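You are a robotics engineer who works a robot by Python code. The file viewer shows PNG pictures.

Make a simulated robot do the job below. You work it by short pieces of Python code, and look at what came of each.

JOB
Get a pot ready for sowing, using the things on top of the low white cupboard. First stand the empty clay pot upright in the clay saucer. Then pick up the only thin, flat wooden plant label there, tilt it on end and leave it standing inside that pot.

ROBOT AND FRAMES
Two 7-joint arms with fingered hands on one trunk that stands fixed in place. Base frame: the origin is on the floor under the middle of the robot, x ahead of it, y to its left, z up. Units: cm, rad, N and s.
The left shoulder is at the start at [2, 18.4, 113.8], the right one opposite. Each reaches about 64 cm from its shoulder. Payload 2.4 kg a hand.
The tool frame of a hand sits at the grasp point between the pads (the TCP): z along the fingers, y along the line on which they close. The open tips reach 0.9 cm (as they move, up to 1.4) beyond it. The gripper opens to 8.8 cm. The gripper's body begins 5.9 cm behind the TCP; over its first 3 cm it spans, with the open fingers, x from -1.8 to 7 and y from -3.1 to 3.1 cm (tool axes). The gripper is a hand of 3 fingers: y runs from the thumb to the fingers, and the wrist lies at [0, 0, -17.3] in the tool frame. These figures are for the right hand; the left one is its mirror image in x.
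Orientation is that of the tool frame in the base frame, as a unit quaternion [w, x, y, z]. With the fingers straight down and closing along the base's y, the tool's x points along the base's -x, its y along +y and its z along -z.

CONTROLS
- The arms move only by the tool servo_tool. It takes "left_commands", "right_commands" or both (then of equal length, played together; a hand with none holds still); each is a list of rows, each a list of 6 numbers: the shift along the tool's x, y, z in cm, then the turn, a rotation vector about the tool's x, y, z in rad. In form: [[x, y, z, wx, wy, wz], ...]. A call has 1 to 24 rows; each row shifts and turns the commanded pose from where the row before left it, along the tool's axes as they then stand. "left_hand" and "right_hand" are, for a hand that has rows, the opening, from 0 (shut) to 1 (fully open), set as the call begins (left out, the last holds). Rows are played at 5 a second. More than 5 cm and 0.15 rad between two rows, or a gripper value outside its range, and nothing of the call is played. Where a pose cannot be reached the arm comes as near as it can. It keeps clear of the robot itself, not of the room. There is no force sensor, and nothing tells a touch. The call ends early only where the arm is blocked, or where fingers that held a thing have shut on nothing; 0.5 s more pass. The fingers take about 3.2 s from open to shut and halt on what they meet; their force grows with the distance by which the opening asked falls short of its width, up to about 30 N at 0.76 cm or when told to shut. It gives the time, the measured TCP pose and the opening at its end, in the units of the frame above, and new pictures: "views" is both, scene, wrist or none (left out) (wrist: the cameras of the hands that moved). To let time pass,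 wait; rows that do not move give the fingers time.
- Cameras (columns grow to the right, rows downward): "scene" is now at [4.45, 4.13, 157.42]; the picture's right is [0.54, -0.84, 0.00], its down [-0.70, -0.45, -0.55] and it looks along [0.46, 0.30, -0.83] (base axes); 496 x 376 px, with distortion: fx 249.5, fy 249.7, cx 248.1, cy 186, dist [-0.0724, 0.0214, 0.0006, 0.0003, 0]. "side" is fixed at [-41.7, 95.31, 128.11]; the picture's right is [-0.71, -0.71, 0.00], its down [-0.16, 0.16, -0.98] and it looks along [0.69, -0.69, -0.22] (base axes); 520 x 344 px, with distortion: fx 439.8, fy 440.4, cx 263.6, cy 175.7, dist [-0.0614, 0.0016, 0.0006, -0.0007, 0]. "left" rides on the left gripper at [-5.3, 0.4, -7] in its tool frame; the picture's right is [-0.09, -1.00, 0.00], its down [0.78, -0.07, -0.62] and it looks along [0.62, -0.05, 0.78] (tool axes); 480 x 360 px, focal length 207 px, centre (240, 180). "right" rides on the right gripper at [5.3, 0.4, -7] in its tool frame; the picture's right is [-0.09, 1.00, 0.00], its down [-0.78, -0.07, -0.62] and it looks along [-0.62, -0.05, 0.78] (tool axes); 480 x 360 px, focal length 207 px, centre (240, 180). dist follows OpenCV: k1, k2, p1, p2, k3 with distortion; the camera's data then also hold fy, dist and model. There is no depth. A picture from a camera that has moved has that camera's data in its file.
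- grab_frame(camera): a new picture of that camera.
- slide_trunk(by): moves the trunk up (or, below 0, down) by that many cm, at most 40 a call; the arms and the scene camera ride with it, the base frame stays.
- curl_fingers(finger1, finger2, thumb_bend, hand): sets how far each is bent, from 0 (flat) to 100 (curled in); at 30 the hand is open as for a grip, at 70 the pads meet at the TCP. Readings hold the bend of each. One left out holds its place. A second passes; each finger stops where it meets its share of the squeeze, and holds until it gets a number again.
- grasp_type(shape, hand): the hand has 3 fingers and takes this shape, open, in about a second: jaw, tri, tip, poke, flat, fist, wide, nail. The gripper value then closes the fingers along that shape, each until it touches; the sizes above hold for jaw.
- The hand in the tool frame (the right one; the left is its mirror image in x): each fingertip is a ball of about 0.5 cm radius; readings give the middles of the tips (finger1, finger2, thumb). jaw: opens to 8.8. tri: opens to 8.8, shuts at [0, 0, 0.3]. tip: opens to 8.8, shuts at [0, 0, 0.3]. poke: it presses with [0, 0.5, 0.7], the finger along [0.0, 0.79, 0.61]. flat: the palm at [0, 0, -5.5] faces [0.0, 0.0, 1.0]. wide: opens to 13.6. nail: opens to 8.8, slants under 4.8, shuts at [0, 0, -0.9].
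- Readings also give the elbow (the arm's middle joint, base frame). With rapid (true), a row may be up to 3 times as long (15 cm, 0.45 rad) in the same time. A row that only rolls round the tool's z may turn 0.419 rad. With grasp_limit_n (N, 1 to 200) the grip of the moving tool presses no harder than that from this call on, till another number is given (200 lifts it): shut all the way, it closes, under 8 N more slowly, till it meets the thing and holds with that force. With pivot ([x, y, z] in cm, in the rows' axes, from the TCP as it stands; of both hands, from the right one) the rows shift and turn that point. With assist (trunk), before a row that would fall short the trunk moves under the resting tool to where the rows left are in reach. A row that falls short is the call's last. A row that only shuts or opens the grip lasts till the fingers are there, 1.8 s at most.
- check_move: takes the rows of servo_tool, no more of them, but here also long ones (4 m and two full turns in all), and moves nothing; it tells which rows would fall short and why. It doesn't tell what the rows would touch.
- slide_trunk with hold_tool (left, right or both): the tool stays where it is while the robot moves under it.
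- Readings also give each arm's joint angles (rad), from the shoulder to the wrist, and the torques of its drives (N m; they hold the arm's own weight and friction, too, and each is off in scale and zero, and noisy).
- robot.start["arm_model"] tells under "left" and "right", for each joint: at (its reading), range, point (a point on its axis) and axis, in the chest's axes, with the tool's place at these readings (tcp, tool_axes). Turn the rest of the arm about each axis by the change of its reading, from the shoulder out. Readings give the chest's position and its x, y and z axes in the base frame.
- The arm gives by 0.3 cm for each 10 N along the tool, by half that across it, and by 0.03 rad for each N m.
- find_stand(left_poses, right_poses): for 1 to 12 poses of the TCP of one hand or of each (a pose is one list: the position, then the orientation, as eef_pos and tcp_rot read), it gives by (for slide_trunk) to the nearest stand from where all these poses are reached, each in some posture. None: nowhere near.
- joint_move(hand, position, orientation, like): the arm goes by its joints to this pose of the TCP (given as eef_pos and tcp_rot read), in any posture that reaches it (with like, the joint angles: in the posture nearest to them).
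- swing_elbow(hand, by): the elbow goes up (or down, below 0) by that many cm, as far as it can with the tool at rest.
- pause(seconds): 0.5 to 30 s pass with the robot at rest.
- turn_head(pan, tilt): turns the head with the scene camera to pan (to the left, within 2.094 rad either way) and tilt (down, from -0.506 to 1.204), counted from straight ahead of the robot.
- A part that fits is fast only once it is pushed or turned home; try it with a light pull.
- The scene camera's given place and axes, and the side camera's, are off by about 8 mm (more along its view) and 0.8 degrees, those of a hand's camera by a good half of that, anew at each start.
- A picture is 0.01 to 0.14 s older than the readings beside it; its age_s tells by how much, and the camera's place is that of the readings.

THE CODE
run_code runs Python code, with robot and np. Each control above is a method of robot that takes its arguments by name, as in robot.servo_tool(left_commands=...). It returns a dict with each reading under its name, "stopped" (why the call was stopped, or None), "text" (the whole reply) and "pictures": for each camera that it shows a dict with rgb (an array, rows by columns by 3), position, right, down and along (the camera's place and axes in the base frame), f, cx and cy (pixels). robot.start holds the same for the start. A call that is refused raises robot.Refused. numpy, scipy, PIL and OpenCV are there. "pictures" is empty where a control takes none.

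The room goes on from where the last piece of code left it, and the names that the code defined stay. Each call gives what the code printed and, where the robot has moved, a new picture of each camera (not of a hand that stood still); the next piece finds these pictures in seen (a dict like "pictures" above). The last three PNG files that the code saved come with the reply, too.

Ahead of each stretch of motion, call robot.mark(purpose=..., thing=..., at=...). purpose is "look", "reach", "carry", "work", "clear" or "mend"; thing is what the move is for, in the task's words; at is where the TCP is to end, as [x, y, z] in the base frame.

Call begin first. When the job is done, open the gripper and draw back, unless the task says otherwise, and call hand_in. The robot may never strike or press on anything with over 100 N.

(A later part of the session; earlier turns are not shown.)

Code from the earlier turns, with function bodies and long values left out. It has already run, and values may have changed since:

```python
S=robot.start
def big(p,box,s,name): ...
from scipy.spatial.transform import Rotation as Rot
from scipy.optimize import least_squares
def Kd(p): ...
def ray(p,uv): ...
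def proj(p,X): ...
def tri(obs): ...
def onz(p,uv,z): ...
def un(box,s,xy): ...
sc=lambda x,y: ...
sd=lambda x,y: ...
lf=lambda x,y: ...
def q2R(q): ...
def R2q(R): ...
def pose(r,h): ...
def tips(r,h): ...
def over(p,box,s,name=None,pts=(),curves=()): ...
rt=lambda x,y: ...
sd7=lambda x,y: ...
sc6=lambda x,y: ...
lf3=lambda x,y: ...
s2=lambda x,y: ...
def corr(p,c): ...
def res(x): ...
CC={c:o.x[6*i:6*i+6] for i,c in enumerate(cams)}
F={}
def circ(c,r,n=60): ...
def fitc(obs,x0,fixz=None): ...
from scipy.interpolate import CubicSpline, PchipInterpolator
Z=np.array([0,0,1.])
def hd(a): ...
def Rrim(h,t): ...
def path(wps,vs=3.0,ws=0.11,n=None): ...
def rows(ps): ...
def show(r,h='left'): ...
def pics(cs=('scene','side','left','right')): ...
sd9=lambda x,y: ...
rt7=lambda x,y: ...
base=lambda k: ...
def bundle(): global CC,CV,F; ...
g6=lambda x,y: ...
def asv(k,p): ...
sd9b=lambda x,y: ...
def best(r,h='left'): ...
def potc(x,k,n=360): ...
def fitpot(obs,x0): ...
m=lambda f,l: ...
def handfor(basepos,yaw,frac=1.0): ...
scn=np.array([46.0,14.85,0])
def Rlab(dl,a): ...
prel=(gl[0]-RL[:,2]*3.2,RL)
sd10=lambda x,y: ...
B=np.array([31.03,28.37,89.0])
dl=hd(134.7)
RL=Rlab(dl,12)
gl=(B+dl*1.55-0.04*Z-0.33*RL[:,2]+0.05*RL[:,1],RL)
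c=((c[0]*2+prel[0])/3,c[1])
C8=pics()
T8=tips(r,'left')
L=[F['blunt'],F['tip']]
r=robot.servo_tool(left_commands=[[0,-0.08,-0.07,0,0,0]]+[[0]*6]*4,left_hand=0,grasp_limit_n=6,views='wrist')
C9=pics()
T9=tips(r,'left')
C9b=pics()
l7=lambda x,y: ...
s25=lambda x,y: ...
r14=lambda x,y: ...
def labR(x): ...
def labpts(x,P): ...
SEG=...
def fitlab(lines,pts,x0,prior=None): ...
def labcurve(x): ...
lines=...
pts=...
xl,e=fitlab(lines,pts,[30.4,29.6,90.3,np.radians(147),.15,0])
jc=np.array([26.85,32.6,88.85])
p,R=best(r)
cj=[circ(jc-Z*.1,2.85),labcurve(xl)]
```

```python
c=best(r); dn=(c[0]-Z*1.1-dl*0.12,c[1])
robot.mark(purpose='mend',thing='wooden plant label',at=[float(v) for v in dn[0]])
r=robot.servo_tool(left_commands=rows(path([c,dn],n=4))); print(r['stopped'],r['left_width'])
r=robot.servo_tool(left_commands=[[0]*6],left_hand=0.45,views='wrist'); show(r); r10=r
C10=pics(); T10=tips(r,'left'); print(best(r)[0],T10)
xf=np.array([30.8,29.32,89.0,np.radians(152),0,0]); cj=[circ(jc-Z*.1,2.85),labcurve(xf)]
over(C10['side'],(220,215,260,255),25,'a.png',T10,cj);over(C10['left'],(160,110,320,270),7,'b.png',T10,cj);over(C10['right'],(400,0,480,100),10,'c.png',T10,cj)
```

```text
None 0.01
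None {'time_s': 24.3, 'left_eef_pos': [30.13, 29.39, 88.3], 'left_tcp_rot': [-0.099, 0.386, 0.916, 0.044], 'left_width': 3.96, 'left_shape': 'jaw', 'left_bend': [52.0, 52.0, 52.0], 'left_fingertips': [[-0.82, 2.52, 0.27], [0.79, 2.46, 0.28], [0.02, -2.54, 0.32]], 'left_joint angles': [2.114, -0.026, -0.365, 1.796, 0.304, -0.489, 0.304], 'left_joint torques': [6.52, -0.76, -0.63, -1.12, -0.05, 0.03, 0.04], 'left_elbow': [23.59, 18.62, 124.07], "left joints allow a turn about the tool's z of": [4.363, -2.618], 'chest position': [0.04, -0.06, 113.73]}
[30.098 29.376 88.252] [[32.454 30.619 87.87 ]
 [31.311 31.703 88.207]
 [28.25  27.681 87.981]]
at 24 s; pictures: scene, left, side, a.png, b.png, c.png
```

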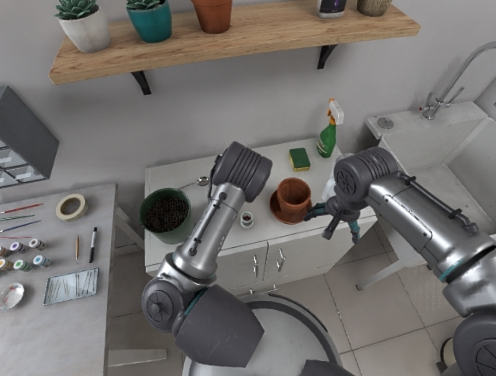

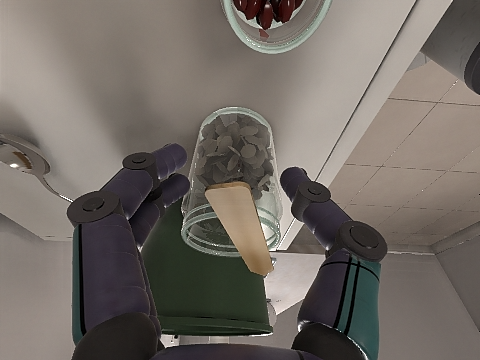

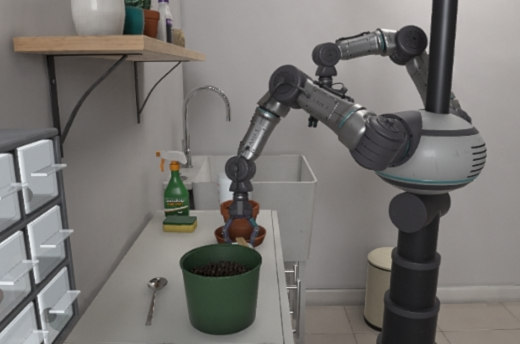

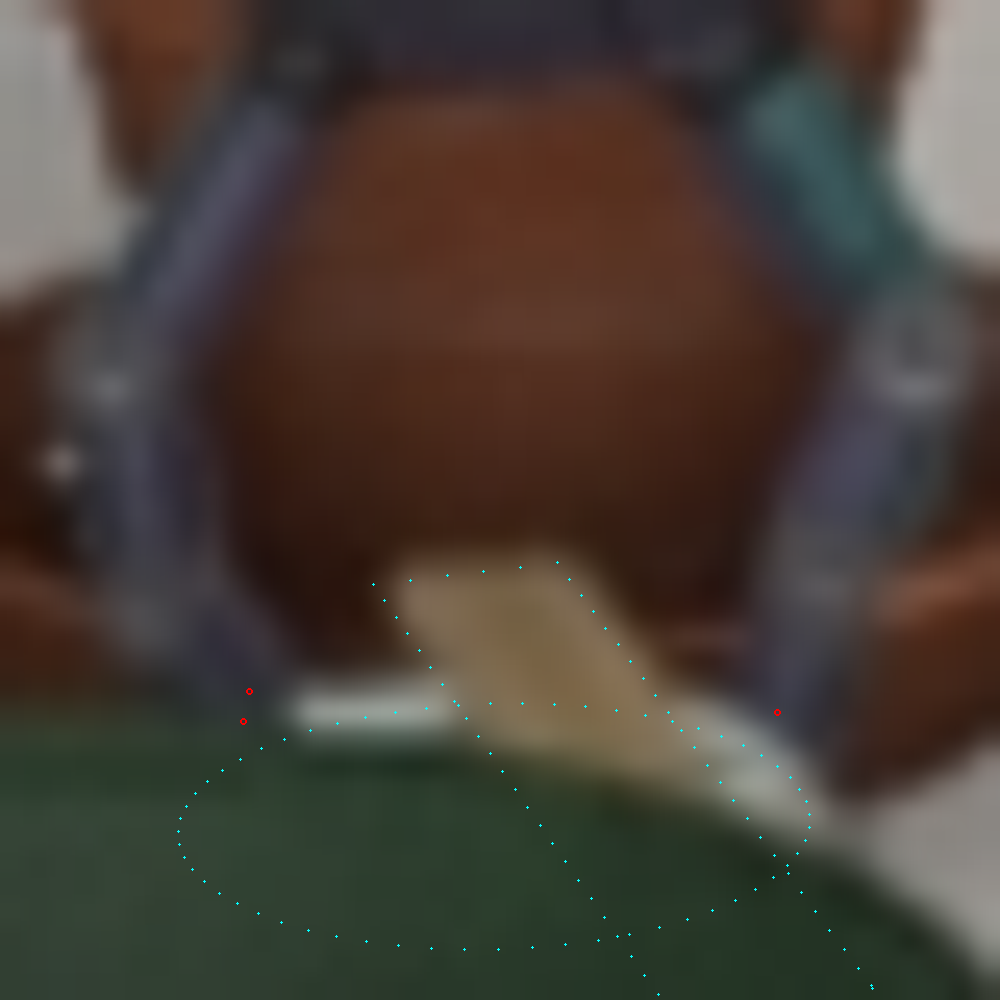

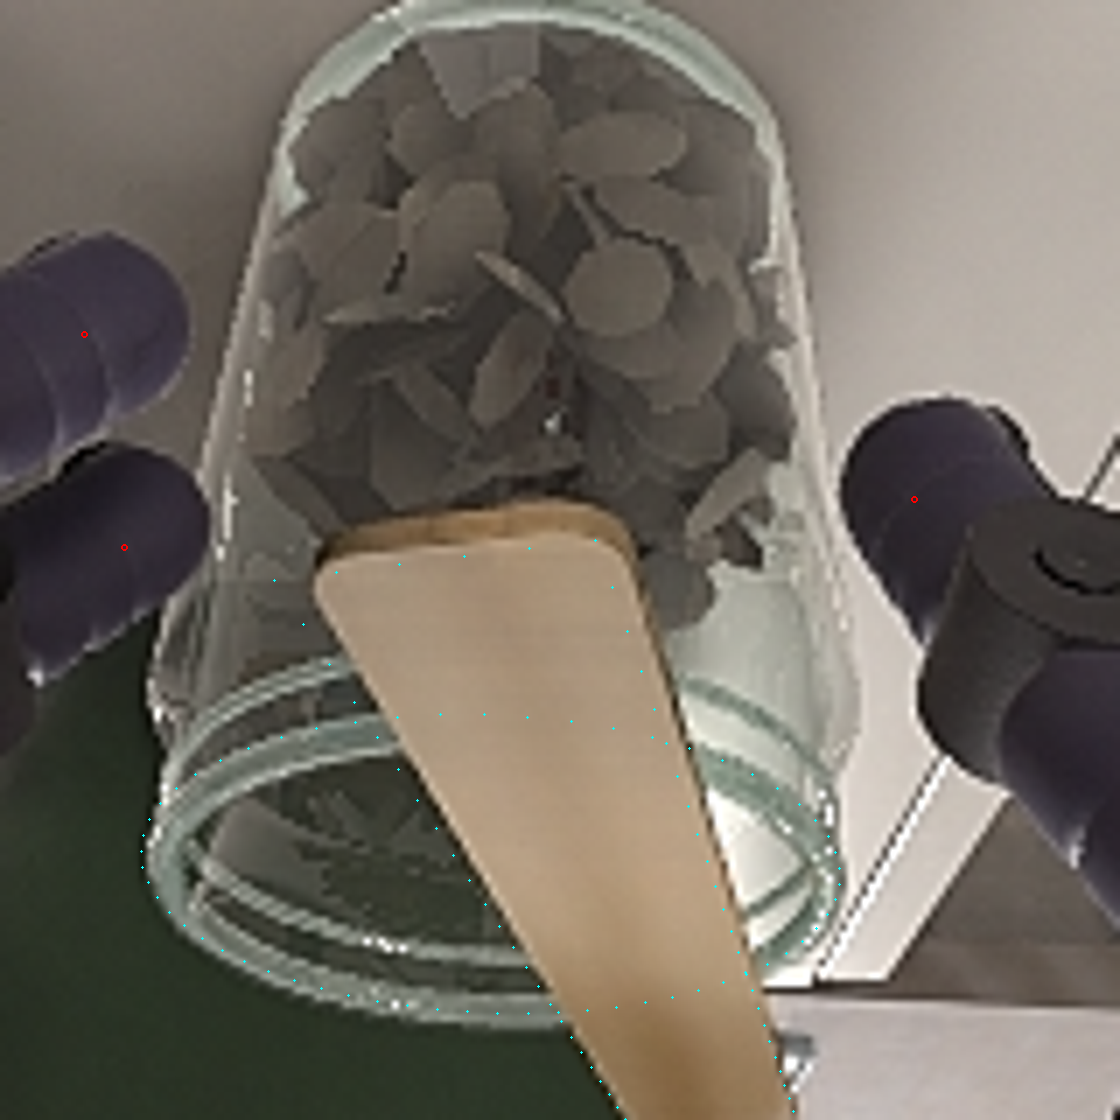

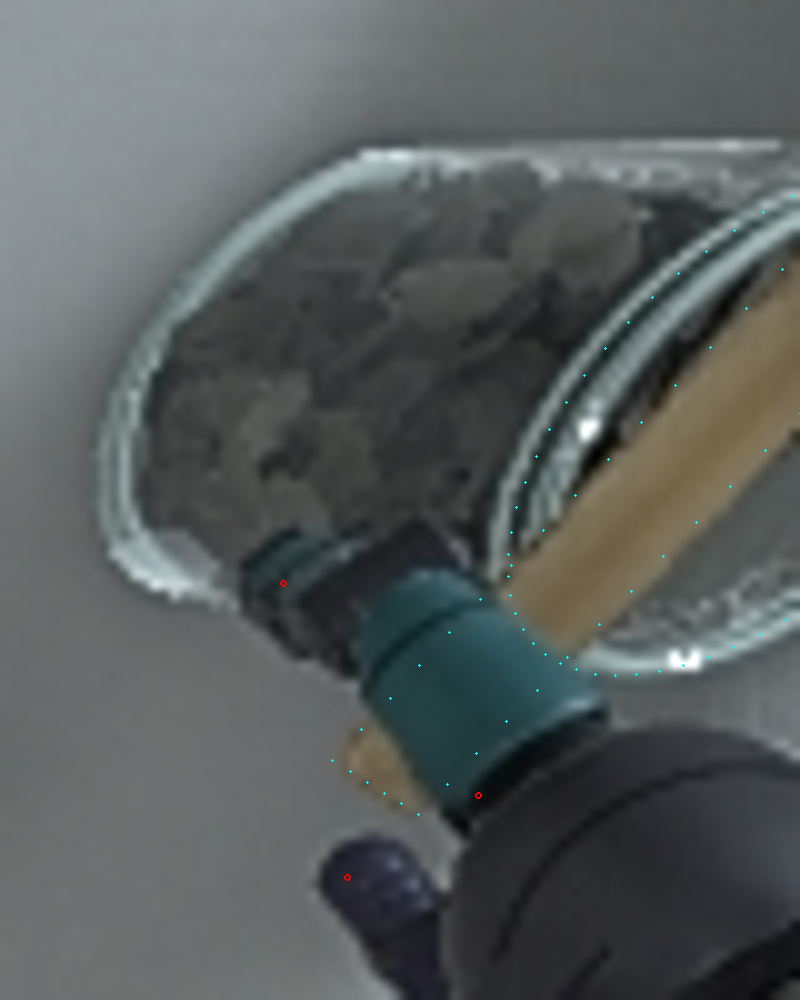

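```python
r10f=lambda x,y:un((400,0),10,(x,y))
def handcam(r,p=None):
    q=dict(r['pictures']['left']); bp,bR=best(r) if p is None else p
    q['position']=bp+bR@np.array([-5.3,.4,-7]); return corr(q,CC['left'])
HC=handcam(r10)
lines=[(HC,'L',m(l7,[(325,615),(470,857),(610,1090)]),.7),(HC,'R',m(l7,[(637,580),(715,840),(790,1095)]),.7),(HC,'B',m(l7,[(400,549),(540,533)]),.7),(HC,'Bb',m(l7,[(400,518),(540,501)]),.7),
(C10['side'],'L',m(s25,[(405,620),(470,740)]),.5),(C10['side'],'R',m(s25,[(600,590),(660,680)]),.5),(C10['side'],'B',m(s25,[(480,557)]),.5),
(C10['right'],'Rb',m(r10f,[(520,565),(780,275)]),.7),(C10['right'],'L',m(r10f,[(590,635),(780,442)]),.7)]
xl,e=fitlab(lines,[],xf,prior=np.array([1,1,.05,.1,.003,.003])); print(xl[:3],np.degrees(xl[3:]),e,'jar',labR(xl).T@(jc-xl[:3]))
# jar body radius from silhouette
for uv in m(l7,[(148,680),(860,700),(255,240),(795,240)]):
    o_,v_=ray(HC,uv); n_=np.cross(v_,Z); n_/=np.linalg.norm(n_); t_=((jc-o_)[:2]@v_[:2])/(v_[:2]@v_[:2]); print('R',abs((jc-o_)@n_),'z',o_[2]+t_*v_[2])
def handpts(w):
    t=w/2+.52; kn=np.interp(t,[.55,1.9,2.5,4.9],[2.8,3.4,3.65,4.0]); dj=np.interp(t,[.55,1.9,2.5,4.9],[1.6,2.68,3.1,4.64])
    ch=np.array([[2.1,-5.9,.75],[kn,-3.1,.72],[dj,-.95,.6],[t,.3,.54]]); out=[]
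    for xx,s in((-.8,1),(.8,1),(0,-1)):
        for a,b in zip(ch[:-1],ch[1:]):
            for q in np.linspace(a,b,6): out.append([xx,s*q[0],q[1],q[2]])
    for yy in(-1.3,0,1.3): out.append([0,yy,-7.4,1.9])
    out+=[[-5.5,.4,-7.3,1.3],[-3.5,.4,-7.5,.8],[0,0,-10.5,2.2],[0,0,-13,2.8],[0,0,-17.3,4.2]]
    return np.array(out)
def clear(ps,w):
    res=[]
    for p,R in ps:
        h=handpts(w); X=h[:,:3]@R.T+p; rad=h[:,3]
        Q=(X-xl[:3])@labR(xl); dlab=np.linalg.norm(Q-np.clip(Q,[0,-.9,-.15],[11.9,.9,.15]),axis=1)-rad
        def cyl(c,R_,top): return np.hypot(np.maximum(0,np.linalg.norm(X[:,:2]-np.array(c)[:2],axis=1)-R_),np.maximum(0,X[:,2]-top))-rad
        res.append([dlab.min(),min(cyl(jc,2.9,88.9).min(),cyl(jc,3.25,87.8).min()),cyl(F['sjar'],2.4,84.4).min(),cyl(scn,5.5,91).min()])
    return np.array(res)
d=labR(xl)[:,0].copy(); d[2]=0; d/=np.linalg.norm(d); nn=np.cross(d,Z)
def Rflat(be,ga):
    be,ga=np.radians([be,ga]); y=Z*np.cos(be)+nn*np.sin(be); z0=nn*np.cos(be)-Z*np.sin(be); z=z0*np.cos(ga)+d*np.sin(ga); return np.stack([np.cross(y,z),y,z],1)
BE,GA=18,25
RF=Rflat(BE,GA); Cp=xl[:3]+d*1.3+Z*.33+nn*.05; gf=(Cp-0.25*RF[:,2],RF)
c=best(r); pp=path([c,gf],ws=.1); print(len(pp),gf[0],'wrist',gf[0]-17.3*RF[:,2]); print(clear(pp,3.96))
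print(robot.check_move(left_commands=rows(pp)))
```

```text
[30.83  29.169 89.046] [151.11   -0.048   0.02 ] 1.069904989556928 jar [ 5.142 -1.082 -0.2  ]
R 3.1202846600261207 z 87.42729357880408
R 3.1498230416508037 z 87.31532642498426
R 3.076117179410461 z 81.83308552774211
R 3.0905079663723254 z 81.34436592613429
17 [29.704 29.601 89.446] wrist [28.901 13.013 94.291]
[[1.109 0.787 4.248 8.331]
 [1.065 0.788 4.255 8.293]
 [0.98  0.815 4.177 8.214]
 [0.883 0.881 4.064 8.089]
 [0.802 0.783 3.956 7.957]
 [0.768 0.756 3.855 7.82 ]
 [0.74  0.807 3.765 7.68 ]
 [0.748 0.924 3.686 7.537]
 [0.809 1.087 3.623 7.395]
 [0.912 1.033 3.559 7.255]
 [1.045 0.943 3.447 7.118]
 [1.2   0.846 3.296 6.988]
 [1.369 0.743 3.141 6.867]
 [1.422 0.636 2.935 6.755]
 [1.402 0.527 2.67  6.656]
 [1.385 0.454 2.458 6.597]
 [1.373 0.417 2.356 6.57 ]]
{'stopped': None, 'text': 'every row is in reach\nleft fingertips at the last pose, as now bent (base frame): [[30.9, 30.5, 91.6], [29.3, 30.6, 91.8], [29.3, 29.1, 86.8]]', 'every row is in reach': '', 'left fingertips at the last pose, as now bent (base frame)': [[30.9, 30.5, 91.6], [29.3, 30.6, 91.8], [29.3, 29.1, 86.8]], 'pictures': {}}
at 24 s; pictures: scene, side
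```

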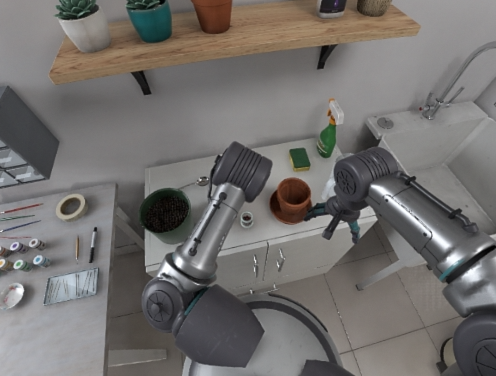

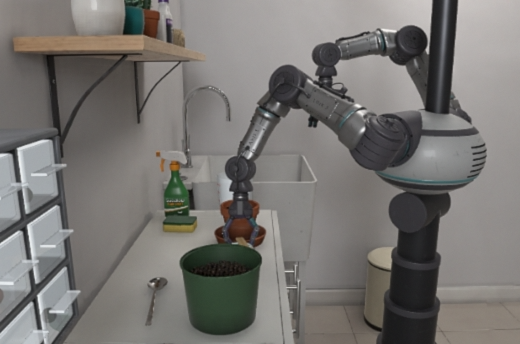

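```python
AM=S['arm_model']['left']; a0=np.array(AM['at']); AP=np.array(AM['point']); AX=np.array(AM['axis']); RNG=np.array(AM['range'])
ch=np.array([0.04,-0.04,113.76])
def fk(q):
    R=np.eye(3);t=np.zeros(3);P=[]
    for i in range(7):
        P.append(R@AP[i]+t+ch); Ri=Rot.from_rotvec(AX[i]/np.linalg.norm(AX[i])*(q[i]-a0[i])).as_matrix(); t=t+R@(AP[i]-Ri@AP[i]); R=R@Ri
    return R@np.array(AM['tcp'])+t+ch,R@np.array(AM['tool_axes']).T,np.array(P)
def ik(ps,q):
    out=[]
    for p,R in ps:
        q0=q.copy()
        def rs(q):
            a,b,_=fk(q); return np.r_[a-p,20*Rot.from_matrix(b.T@R).as_rotvec(),.3*(q-q0)*[2,2,2,2,1,1,1]]
        q=least_squares(rs,np.clip(q,RNG[:,0]+1e-3,RNG[:,1]-1e-3),bounds=(RNG[:,0],RNG[:,1])).x; out.append(np.r_[q,fk(q)[2][3]])
    return np.array(out)
q=np.array(r['left_joint angles']); print(fk(q)[0],c[0])
mid=((c[0]+gf[0])/2-d*.5+Z*.35,Rot.from_matrix([c[1],RF]).mean().as_matrix())
pp=path([c,mid,gf],ws=.1); print(clear(pp,3.96).min(0))
def Rup(psi,ga):
    ga=np.radians(ga); y=hd(psi+90); z=hd(psi)*np.cos(ga)-Z*np.sin(ga); return np.stack([np.cross(y,z),y,z],1)
for psi in (15,0,-20):
    RU=Rup(psi,GA); top=scn-hd(psi+90)*2.5
    w=[gf,(gf[0]+Z*5,RF),(top+Z*105,RU),(top+Z*92.3,RU)]
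    p2=path(w)
    print(psi,robot.check_move(left_commands=rows([c,mid]+w))['text'])
    if psi==0: print(ik(pp+p2,q)[::2])
```

```text
[30.064 29.351 88.361] [30.098 29.376 88.252]
[0.9   0.417 2.356 6.513]
15 left hand would fall short: row 4, 5 (row 4: the arm would meet the other arm; short by 8.9 cm and 0.541 rad; another posture of the arm reaches the last pose; with assist the robot looks for a place from which the rows are in reach)
left fingertips at the last pose, as now bent (base frame): [[46.6, 15.0, 92.9], [46.0, 14.9, 91.4], [47.6, 10.0, 92.2]]
0 left hand would fall short: row 5 (row 5: joint 5, 7 at its end (1 is at the shoulder); short by 9.4 cm and 0.0 rad; another posture of the arm reaches the last pose; with assist the robot looks for a place from which the rows are in reach)
left fingertips at the last pose, as now bent (base frame): [[46.7, 14.9, 92.9], [46.0, 14.9, 91.4], [46.3, 9.8, 92.2]]
[[  2.109  -0.025  -0.365   1.791   0.303  -0.49    0.304  23.827  18.718
  123.949]
 [  2.114  -0.094  -0.371   1.841   0.297  -0.411   0.396  23.747  17.095
  124.045]
 [  2.096  -0.255  -0.398   1.919   0.294  -0.286   0.597  23.48   13.343
  123.433]
 [  2.058  -0.401  -0.415   1.964   0.054  -0.208   1.042  22.967  10.013
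  122.163]
 [  2.052  -0.401  -0.303   1.97   -0.924  -0.314   2.152  22.968   9.759
  121.9  ]
 [  2.007  -0.401  -0.219   1.943  -1.184  -0.536   2.548  23.265   9.565
  120.852]
 [  1.931  -0.401  -0.168   1.885  -1.238  -0.763   2.736  23.701   9.444
  119.176]
 [  1.831  -0.401  -0.15    1.798  -1.229  -0.976   2.857  24.114   9.4
  116.987]
 [  1.775  -0.401  -0.153   1.744  -1.213  -1.076   2.903  24.262   9.408
  115.736]
 [  1.823  -0.401  -0.139   1.783  -1.217  -1.075   2.896  24.129   9.373
  116.802]
 [  2.01   -0.401  -0.091   1.913  -1.219  -1.071   2.847  23.144   9.258
  120.822]
 [  2.162  -0.401  -0.04    1.984  -1.235  -1.017   2.84   21.797   9.136
  123.902]
 [  2.342  -0.401   0.021   2.041  -1.268  -0.885   2.876  19.619   8.987
  127.238]
 [  2.502  -0.396   0.063   2.077  -1.347  -0.69    2.991  17.257   9.
  129.871]
 [  2.608  -0.401   0.045   2.029  -1.311  -0.441   3.002  15.449   8.929
  131.37 ]
 [  2.641  -0.401  -0.005   1.948  -1.233  -0.192   3.002  14.896   9.051
  131.842]
 [  2.581  -0.401   0.004   2.069   0.313   0.456   1.587  15.942   9.028
  131.036]
 [  2.526  -0.335   0.03    2.033   0.193   0.602   1.714  17.194  10.445
  130.687]
 [  2.501  -0.32    0.034   2.018   0.162   0.649   1.748  17.683  10.785
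  130.395]
 [  2.315  -0.328   0.017   1.981   0.195   0.792   1.732  20.437  10.628
  127.189]
 [  2.05   -0.322  -0.014   1.863   0.228   0.933   1.701  23.37   10.846
  121.934]]
-20 every row is in reach
left fingertips at the last pose, as now bent (base frame): [[46.6, 14.7, 92.9], [46.0, 14.9, 91.4], [44.6, 10.0, 92.2]]
at 24 s; pictures: scene, side
```

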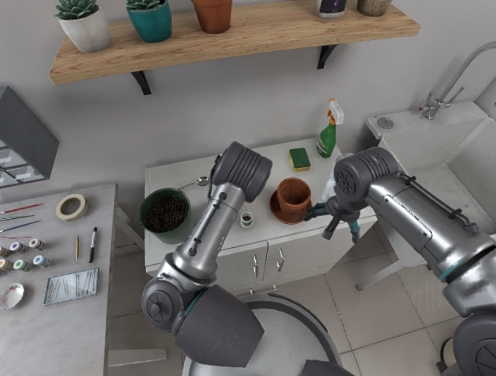

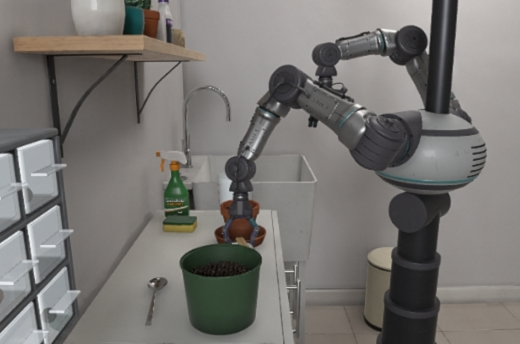

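```python
BE,GA=22,20
RF=Rflat(BE,GA); Cp=xl[:3]+d*1.3+Z*.33+nn*.1; gf=(Cp-0.22*RF[:,2],RF)
mid=((c[0]+gf[0])/2-d*.5+Z*.35,Rot.from_matrix([c[1],RF]).mean().as_matrix())
pp=path([c,mid,gf],ws=.1); print(len(pp),clear(pp,3.96).min(0),gf[0])
t=robot.check_move(left_commands=rows(pp))['text']; print(t)
if t.startswith('every'):
    robot.mark(purpose='reach',thing='wooden plant label',at=[float(v) for v in gf[0]])
    r=robot.servo_tool(left_commands=rows(pp),views='wrist'); show(r); r11=r
    C11=pics(); T11=tips(r,'left'); print(best(r)[0],T11)
    cj=[circ(jc-Z*.1,2.85),labcurve(xl)]
    over(C11['side'],(215,205,275,265),16,'a.png',T11,cj);over(handcam(r),(150,90,350,270),5,'b.png',list(T11)+[Cp],cj);over(C11['scene'],(190,180,270,260),12,'c.png',T11,cj)
```

```text
16 [0.927 0.449 2.805 6.955] [29.713 29.68  89.454]
every row is in reach
left fingertips at the last pose, as now bent (base frame): [[31.0, 30.6, 91.5], [29.4, 30.9, 91.7], [29.3, 29.0, 86.9]]
None {'time_s': 29.6, 'left_eef_pos': [29.83, 29.64, 89.37], 'left_tcp_rot': [-0.003, 0.109, 0.815, 0.569], 'left_width': 3.96, 'left_shape': 'jaw', 'left_bend': [52.0, 52.0, 52.0], 'left_fingertips': [[-0.82, 2.52, 0.27], [0.79, 2.46, 0.28], [0.02, -2.54, 0.32]], 'left_joint angles': [1.812, 0.035, 0.23, 1.85, -1.674, -1.445, 3.009], 'left_joint torques': [6.08, -0.67, 0.66, -0.69, -0.07, -0.17, 0.04], 'left_elbow': [26.0, 18.72, 117.17], "left joints allow a turn about the tool's z of": [5.934, 0.0], 'chest position': [0.13, 0.02, 113.85]}
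[29.764 29.65  89.403] [[31.119 30.576 91.505]
 [29.538 30.846 91.653]
 [29.389 29.106 86.905]]
at 30 s; pictures: scene, left, side, a.png, b.png, c.png
```

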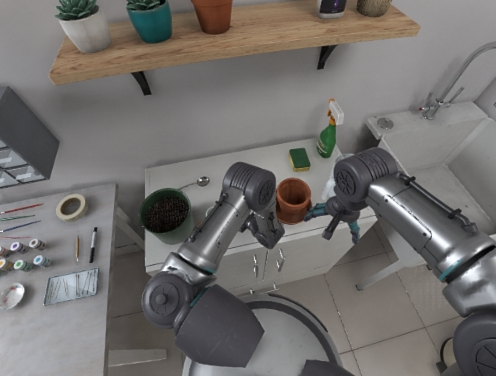

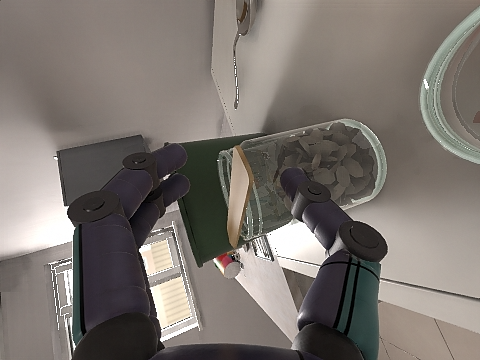

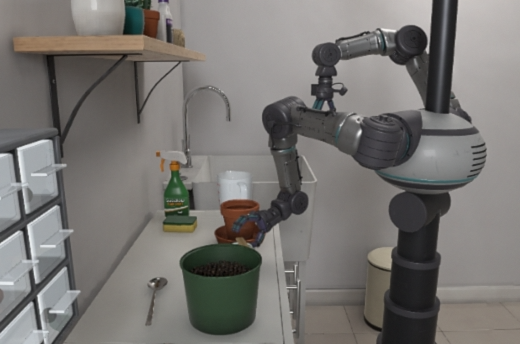

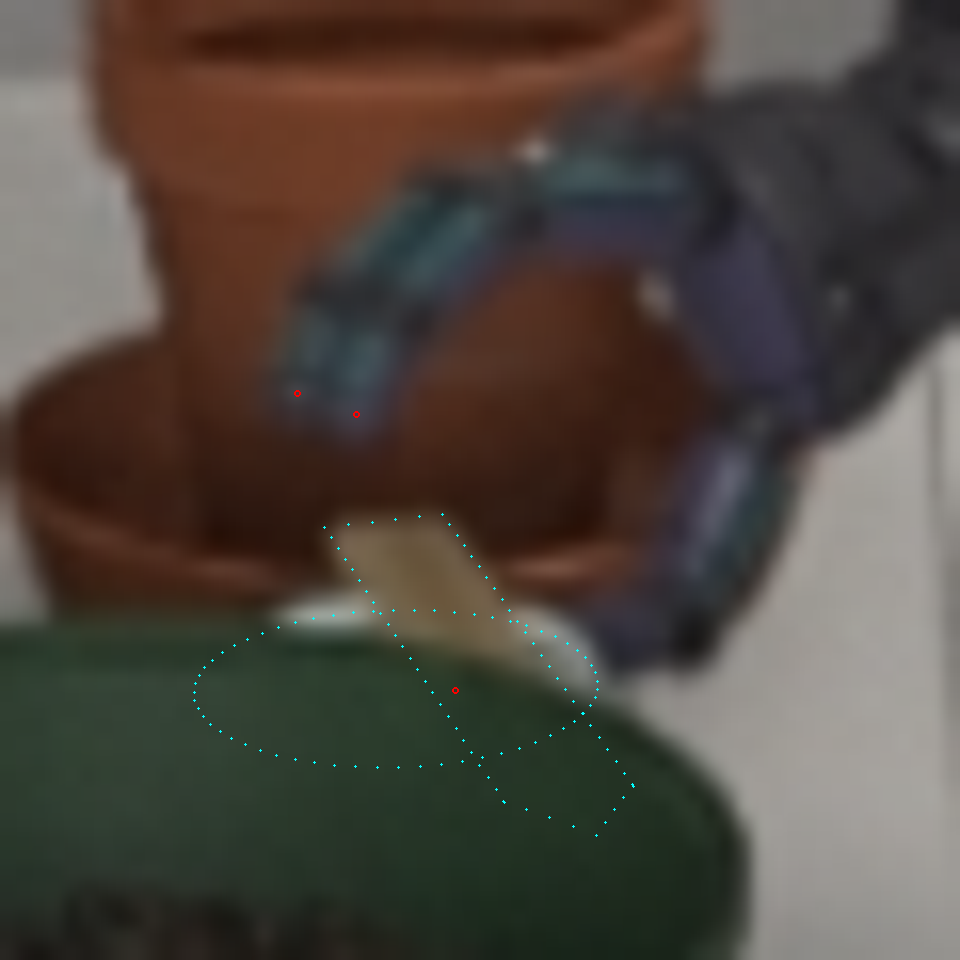

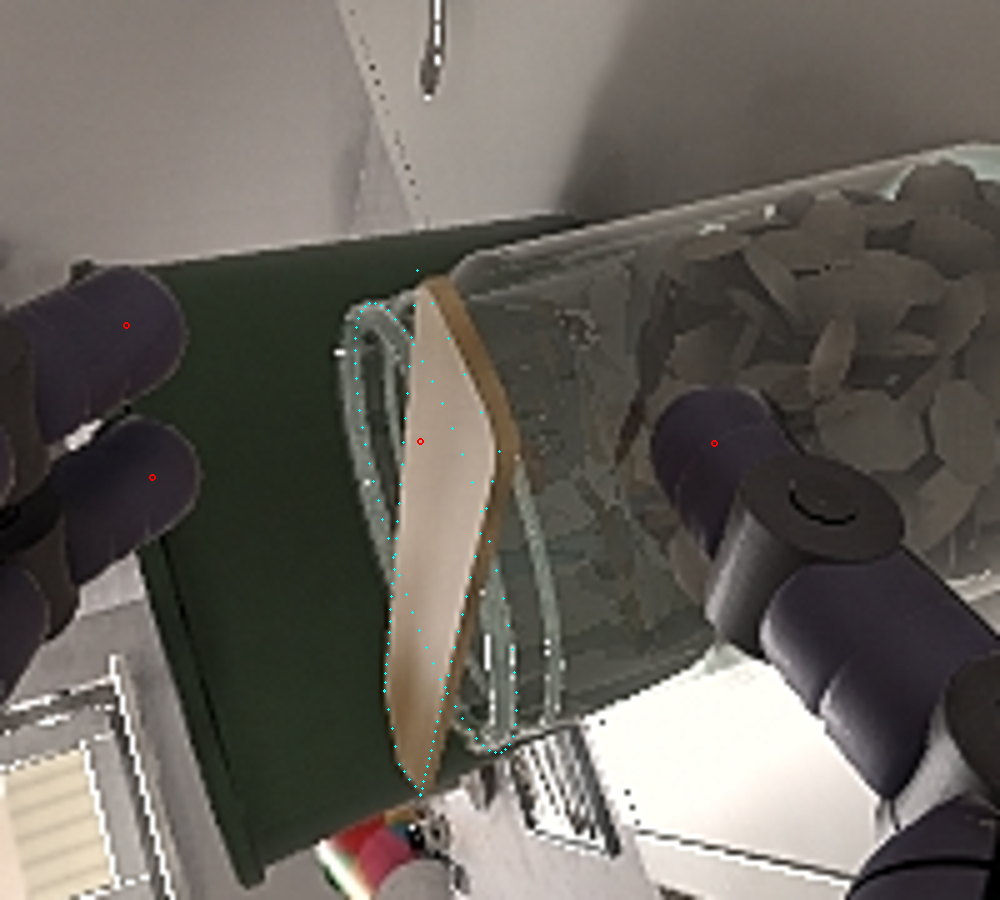

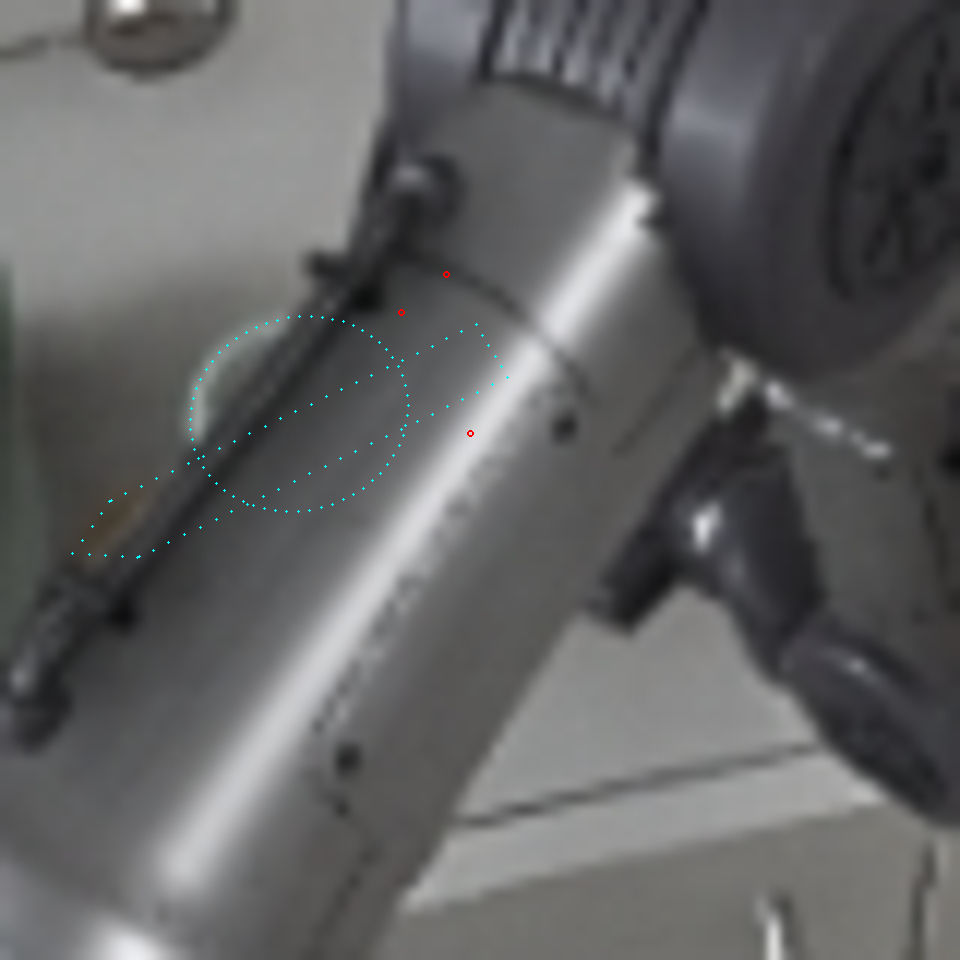

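```python
c=best(r); tg=(gf[0]+d*.08,c[1])
print((np.array([[-.8,.65,.25],[.8,.65,.25],[0,-.7,.1]])@c[1].T+tg[0]-xl[:3])@labR(xl))
robot.mark(purpose='reach',thing='wooden plant label',at=[float(v) for v in tg[0]])
r=robot.servo_tool(left_commands=rows([c,tg])+[[0]*6]*8,left_hand=0,grasp_limit_n=10,views='wrist'); show(r); r12=r
C12=pics(); T12=tips(r,'left'); print(best(r)[0],T12)
over(C12['side'],(215,205,275,265),16,'a.png',T12,cj);over(handcam(r),(150,90,350,270),5,'b.png',list(T12),cj)
```

```text
[[ 0.64  -0.625  0.818]
 [ 2.143 -0.114  1.023]
 [ 1.339  0.267 -0.278]]
None {'time_s': 31.8, 'left_eef_pos': [29.67, 29.67, 89.38], 'left_tcp_rot': [-0.003, 0.109, 0.815, 0.569], 'left_width': 0.0, 'left_shape': 'jaw', 'left_bend': [70.0, 70.0, 72.0], 'left_fingertips': [[-0.8, 0.52, 0.29], [0.78, 0.52, 0.31], [0.07, -0.41, 0.25]], 'left_joint angles': [1.796, 0.094, 0.278, 1.854, -1.721, -1.508, 3.007], 'left_joint torques': [6.46, -0.04, 1.13, -0.25, -0.05, -0.06, 0.06], 'left_elbow': [25.77, 20.02, 116.77], "left joints allow a turn about the tool's z of": [5.934, 0.0], 'chest position': [0.13, 0.03, 113.87]}
[29.624 29.72  89.378] [[30.58  29.971 89.657]
 [29.04  30.265 89.853]
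 [29.557 29.78  88.921]]
at 32 s; pictures: scene, left, side, a.png, b.png
```

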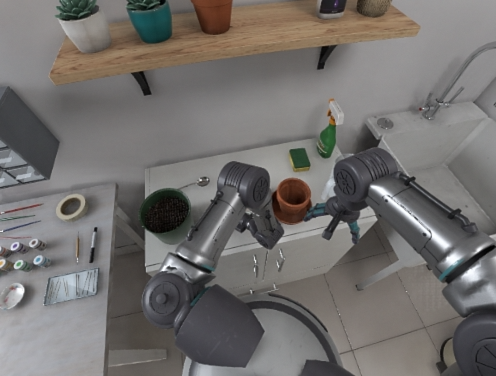

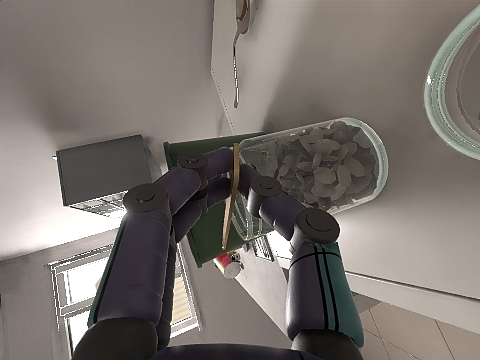

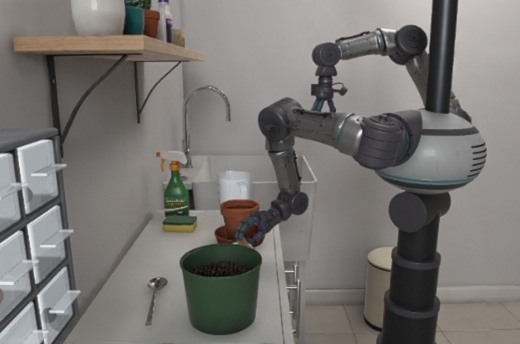

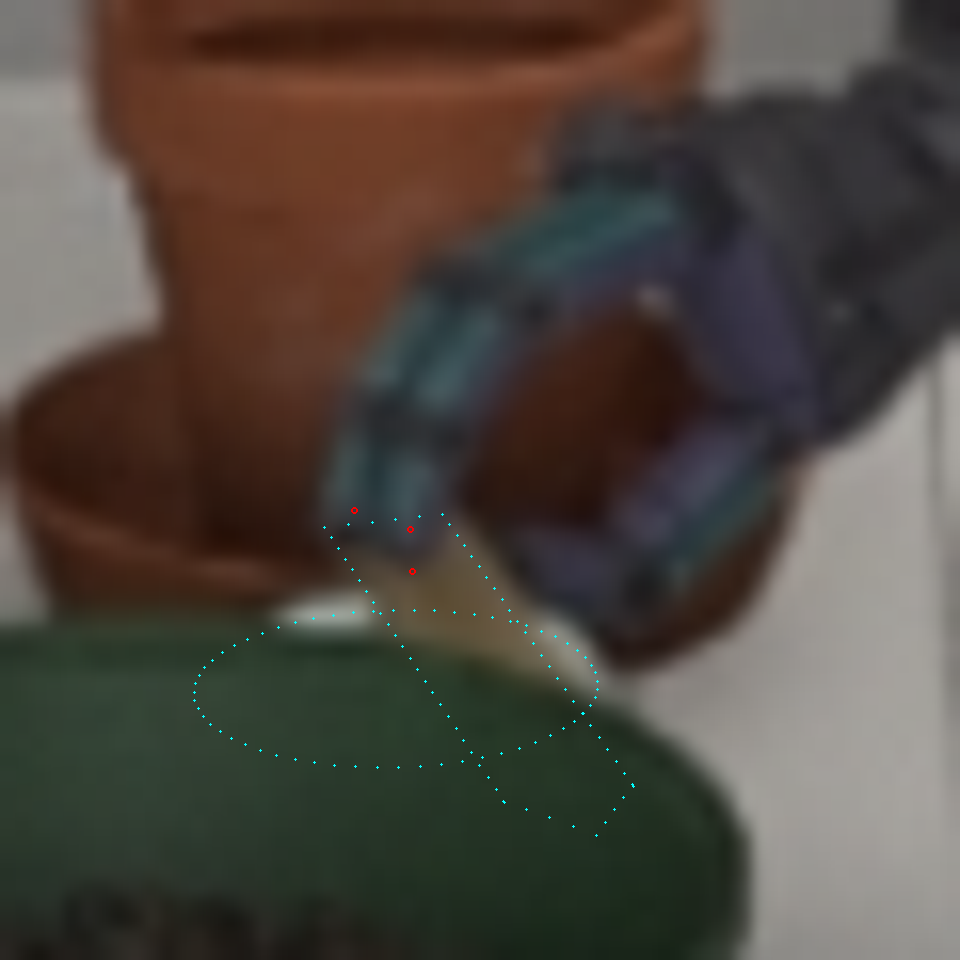

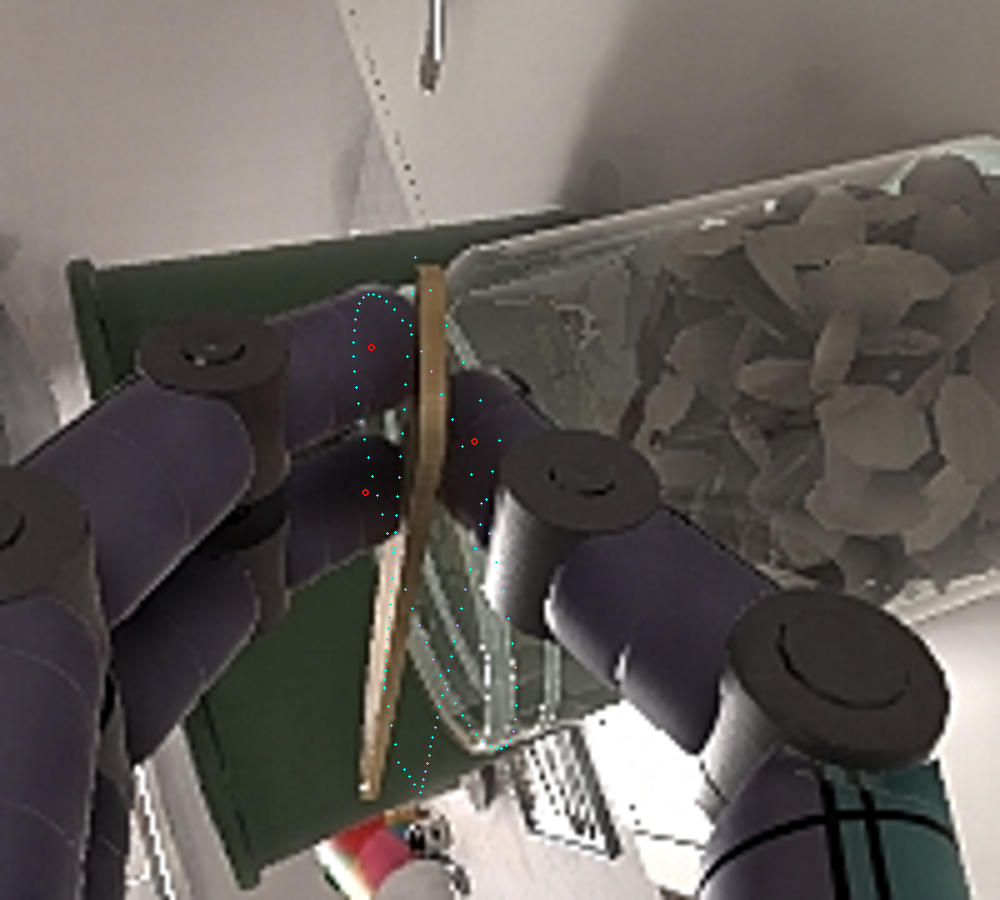

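```python
l5=lambda x,y:un((150,90),5,(x,y)); s16=lambda x,y:un((215,205),16,(x,y))
HC=handcam(r12); c=best(r12)
lines=[(HC,'B',m(l5,[(419,300),(419,420)]),.7),(HC,'Bb',m(l5,[(445,300),(446,420)]),.7),(HC,'Rb',m(l5,[(436,500),(410,630),(390,735)]),.7),(HC,'R',m(l5,[(402,560),(380,700)]),.7),(HC,'L',m(l5,[(382,550),(368,660)]),.7),
(C12['side'],'R',m(s16,[(480,545),(570,675)]),.5),(C12['side'],'L',m(s16,[(365,590),(400,632)]),.5)]
pts=[(HC,[11.9,0,0],l5(369,798),1),(HC,[.15,-.85,0],l5(432,266),1.5)]
x0=xl.copy(); x0[2]+=.3; x0[5]=np.radians(22)
xh,e=fitlab(lines,pts,x0,prior=np.array([.3,.3,.3,.05,.05,.15])); print(xh[:3],np.degrees(xh[3:]),e)
Lp=c[1].T@(xh[:3]-c[0]); LR=c[1].T@labR(xh); print(Lp,LR,'tips in label',(np.array(r['left_fingertips'])-Lp)@LR)
def labpose(tip,psi,lean,edge=0):
    # label x down, label z (top face, finger side) to the hand's left
    R=np.stack([-Z,np.cross(hd(psi+90),-Z),hd(psi+90)],1)
    R=Rot.from_rotvec(np.cross(Z,hd(psi-90))*np.radians(lean)+np.cross(Z,hd(psi))*np.radians(edge)).as_matrix()@R
    Rh=R@LR.T; return (np.array(tip)-R[:,0]*11.9-Rh@Lp,Rh)
PSI=-30
fin=labpose(scn+hd(PSI-90)*1.3+Z*81.5,PSI,7); abv=labpose(scn+hd(PSI-90)*0.8+Z*93.5,PSI,4); print(fin[0],abv[0])
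q0=np.array(r['left_joint angles'])
def ik1(P,qs):
    return least_squares(lambda q:np.r_[fk(q)[0]-P[0],20*Rot.from_matrix(fk(q)[1].T@P[1]).as_rotvec(),.05*(q-qs)*[1,10,10,1,1,1,1]],qs).x
q1=ik1(abv,np.array([2.4,0,0,1.9,.6,.7,1.3])); print(q1,fk(q1)[2][3],ik1(fin,q1))
N=20; w_=np.minimum(1,np.minimum(np.arange(1,N+1),np.arange(N,0,-1))/3.); ss=np.cumsum(w_)/w_.sum()
fp=PchipInterpolator([0,.2,.6,1],[c[0],c[0]+Z*6+[.5,-.5,0],np.r_[c[0][:2]*.5+abv[0][:2]*.5,103.5],abv[0]])
pp=[c]; qq=q0.copy()
for s_ in ss:
    a=np.clip((s_-.08)/.92,0,1); a=.5*a+.5*a*a*(3-2*a); ref=q0+(q1-q0)*a
    qq=least_squares(lambda q:np.r_[fk(q)[0]-fp(s_),(q-ref)*[.01,.3,.3,.01,30,30,30]],qq).x
    Rr=fk(qq)[1]@Rot.from_rotvec((1-a)*Rot.from_matrix(fk(q0)[1].T@c[1]).as_rotvec()).as_matrix()
    pp.append((fp(s_),Rr)); print(qq,fp(s_),'tip',fp(s_)+Rr@(Lp+LR[:,0]*11.9))
rw=np.array(rows(pp)); print(np.linalg.norm(rw[:,:3],axis=1).max(),np.linalg.norm(rw[:,3:],axis=1))
print(robot.check_move(left_commands=rows(pp+[fin]))['text'])
```

```text
[30.767 29.521 89.263] [153.611  -2.891  19.98 ] 1.243526098641753
[-1.166  0.035 -0.008] [[ 0.957  0.289 -0.019]
 [ 0.031 -0.036  0.999]
 [ 0.288 -0.957 -0.043]] tips in label [[ 0.451 -0.197  0.465]
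 [ 1.969  0.24   0.434]
 [ 1.244  0.126 -0.479]]
[44.379 12.702 92.195] [ 44.909  13.621 104.252]
[ 2.365  0.08  -0.105  1.997 -0.793  1.015  1.811] [ 20.574  20.572 128.946] [ 1.895  0.048 -0.068  1.801 -0.628  1.227  1.575]
[ 1.823  0.096  0.276  1.882 -1.721 -1.508  3.007] [29.63  29.714 89.991] tip [20.157 34.852 90.482]
[ 1.873  0.096  0.275  1.929 -1.721 -1.508  3.007] [29.673 29.671 91.197] tip [20.266 34.933 91.645]
[ 1.971  0.095  0.268  1.998 -1.704 -1.461  2.985] [29.804 29.54  92.926] tip [20.451 34.909 93.196]
[ 2.094  0.095  0.251  2.059 -1.666 -1.358  2.936] [29.993 29.351 94.515] tip [20.631 34.71  94.415]
[ 2.218  0.096  0.226  2.104 -1.619 -1.232  2.876] [30.246 29.095 95.937] tip [20.861 34.375 95.29 ]
[ 2.348  0.096  0.199  2.136 -1.566 -1.087  2.807] [30.808 28.507 97.387] tip [21.47  33.703 95.917]
[ 2.474  0.095  0.166  2.155 -1.507 -0.926  2.731] [31.669 27.599 98.848] tip [22.506 32.7   96.319]
[ 2.586  0.095  0.127  2.164 -1.443 -0.753  2.649] [ 32.742  26.462 100.241] tip [23.92  31.431 96.516]
[ 2.674  0.094  0.081  2.166 -1.376 -0.571  2.563] [ 33.943  25.189 101.485] tip [25.636 29.963 96.528]
[ 2.732  0.094  0.03   2.165 -1.307 -0.383  2.474] [ 35.188  23.87  102.501] tip [27.542 28.367 96.361]
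[ 2.758  0.095 -0.021  2.162 -1.237 -0.193  2.384] [ 36.391  22.596 103.209] tip [29.507 26.717 95.998]
[ 2.754  0.099 -0.071  2.16  -1.168 -0.004  2.294] [ 37.472  21.454 103.538] tip [31.389 25.1   95.409]
[ 2.729  0.104 -0.112  2.159 -1.1    0.181  2.207] [ 38.505  20.365 103.715] tip [33.294 23.468 94.793]
[ 2.688  0.11  -0.139  2.155 -1.034  0.359  2.122] [ 39.548  19.265 103.871] tip [35.295 21.796 94.285]
[ 2.633  0.115 -0.151  2.144 -0.973  0.525  2.044] [ 40.601  18.156 104.003] tip [37.361 20.131 93.904]
[ 2.57   0.116 -0.15   2.124 -0.917  0.678  1.971] [ 41.663  17.037 104.109] tip [39.462 18.514 93.652]
[ 2.501  0.11  -0.14   2.094 -0.868  0.812  1.908] [ 42.736  15.908 104.187] tip [41.56  16.977 93.517]
[ 2.432  0.098 -0.123  2.052 -0.826  0.926  1.854] [ 43.818  14.769 104.236] tip [43.62  15.528 93.476]
[ 2.387  0.086 -0.111  2.016 -0.803  0.988  1.824] [ 44.545  14.005 104.251] tip [44.952 14.607 93.487]
[ 2.365  0.08  -0.105  1.997 -0.793  1.015  1.811] [ 44.909  13.621 104.252] tip [45.6   14.157 93.5  ]
2.1479230421070628 [0.006 0.014 0.037 0.079 0.097 0.12  0.141 0.156 0.164 0.165 0.161 0.151
 0.144 0.137 0.129 0.12  0.11  0.1   0.061 0.028]
every row is in reach
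left fingertips at the last pose, as now bent (base frame): [[45.0, 12.8, 93.0], [44.7, 13.2, 91.5], [44.3, 12.3, 92.2]]
at 32 s; pictures: scene, side
```

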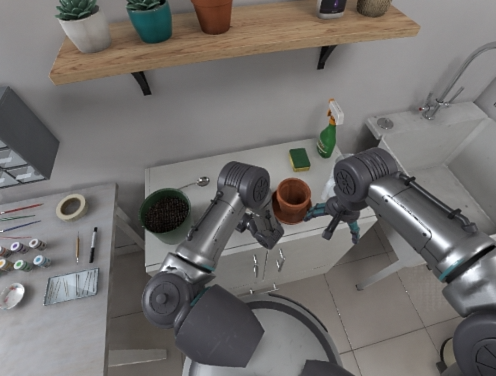

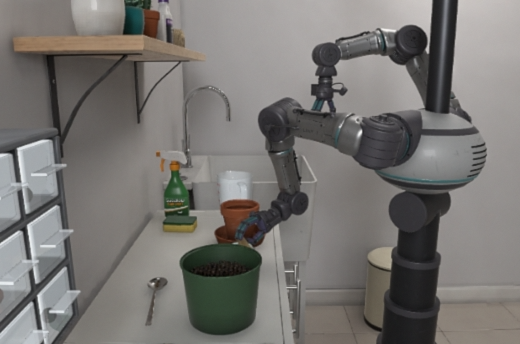

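```python
N=24; w_=np.minimum(1,np.minimum(np.arange(1,N+1),np.arange(N,0,-1))/3.); ss=np.cumsum(w_)/w_.sum()
pp=[c]; qq=q0.copy()
for s_ in ss:
    a=np.clip((s_-.08)/.92,0,1); a=.55*a+.45*a*a*(3-2*a); ref=q0+(q1-q0)*a
    qq=least_squares(lambda q:np.r_[fk(q)[0]-fp(s_),(q-ref)*[.01,.3,.3,.01,30,30,30]],qq).x
    pp.append((fp(s_),fk(qq)[1]@Rot.from_rotvec((1-a)*Rot.from_matrix(fk(q0)[1].T@c[1]).as_rotvec()).as_matrix()))
rw=rows(pp); print(np.linalg.norm(np.array(rw)[:,3:],axis=1).max())
t=robot.check_move(left_commands=rw)['text']; print(t)
if t.startswith('every'):
    robot.mark(purpose='carry',thing='wooden plant label',at=[float(v) for v in fin[0]])
    r=robot.servo_tool(left_commands=rw,views='wrist'); show(r); r13=r
    C13=pics(); T13=tips(r,'left'); c13=best(r); print(c13[0])
    def inhand(P):
        return np.r_[P[0]+P[1]@Lp,Rot.from_matrix(P[1]@LR).as_euler('ZYX')]
    cj=[labcurve(inhand(c13)),circ(scn+Z*90.85,5.42),circ(scn+Z*90.95,4.65),circ(scn+Z*81.55,2.77)]
    over(C13['side'],(185,140,295,250),9,'a.png',T13,cj);over(handcam(r),(120,100,380,360),4,'b.png',T13,cj);over(C13['right'],(260,120,480,300),5,'c.png',T13,cj)
```

```text
0.13336145694317267
every row is in reach
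left fingertips at the last pose, as now bent (base frame): [[45.6, 13.8, 105.1], [45.2, 14.1, 103.5], [44.8, 13.2, 104.3]]
None {'time_s': 37.0, 'left_eef_pos': [44.85, 13.63, 104.32], 'left_tcp_rot': [0.577, 0.233, 0.768, -0.149], 'left_width': 0.0, 'left_shape': 'jaw', 'left_bend': [70.0, 71.0, 71.0], 'left_fingertips': [[-0.8, 0.52, 0.29], [0.78, 0.52, 0.31], [0.07, -0.41, 0.25]], 'left_joint angles': [1.587, 1.072, 1.377, 2.002, -2.847, -0.398, 2.827], 'left_joint torques': [4.88, -0.18, 3.43, -0.24, -0.21, 0.17, 0.06], 'left_elbow': [15.68, 38.04, 113.31], "left joints allow a turn about the tool's z of": [5.76, -1.047], 'chest position': [0.01, -0.1, 113.54]}
[ 44.784  13.64  104.38 ]
at 37 s; pictures: scene, left, side, a.png, b.png, c.png
```

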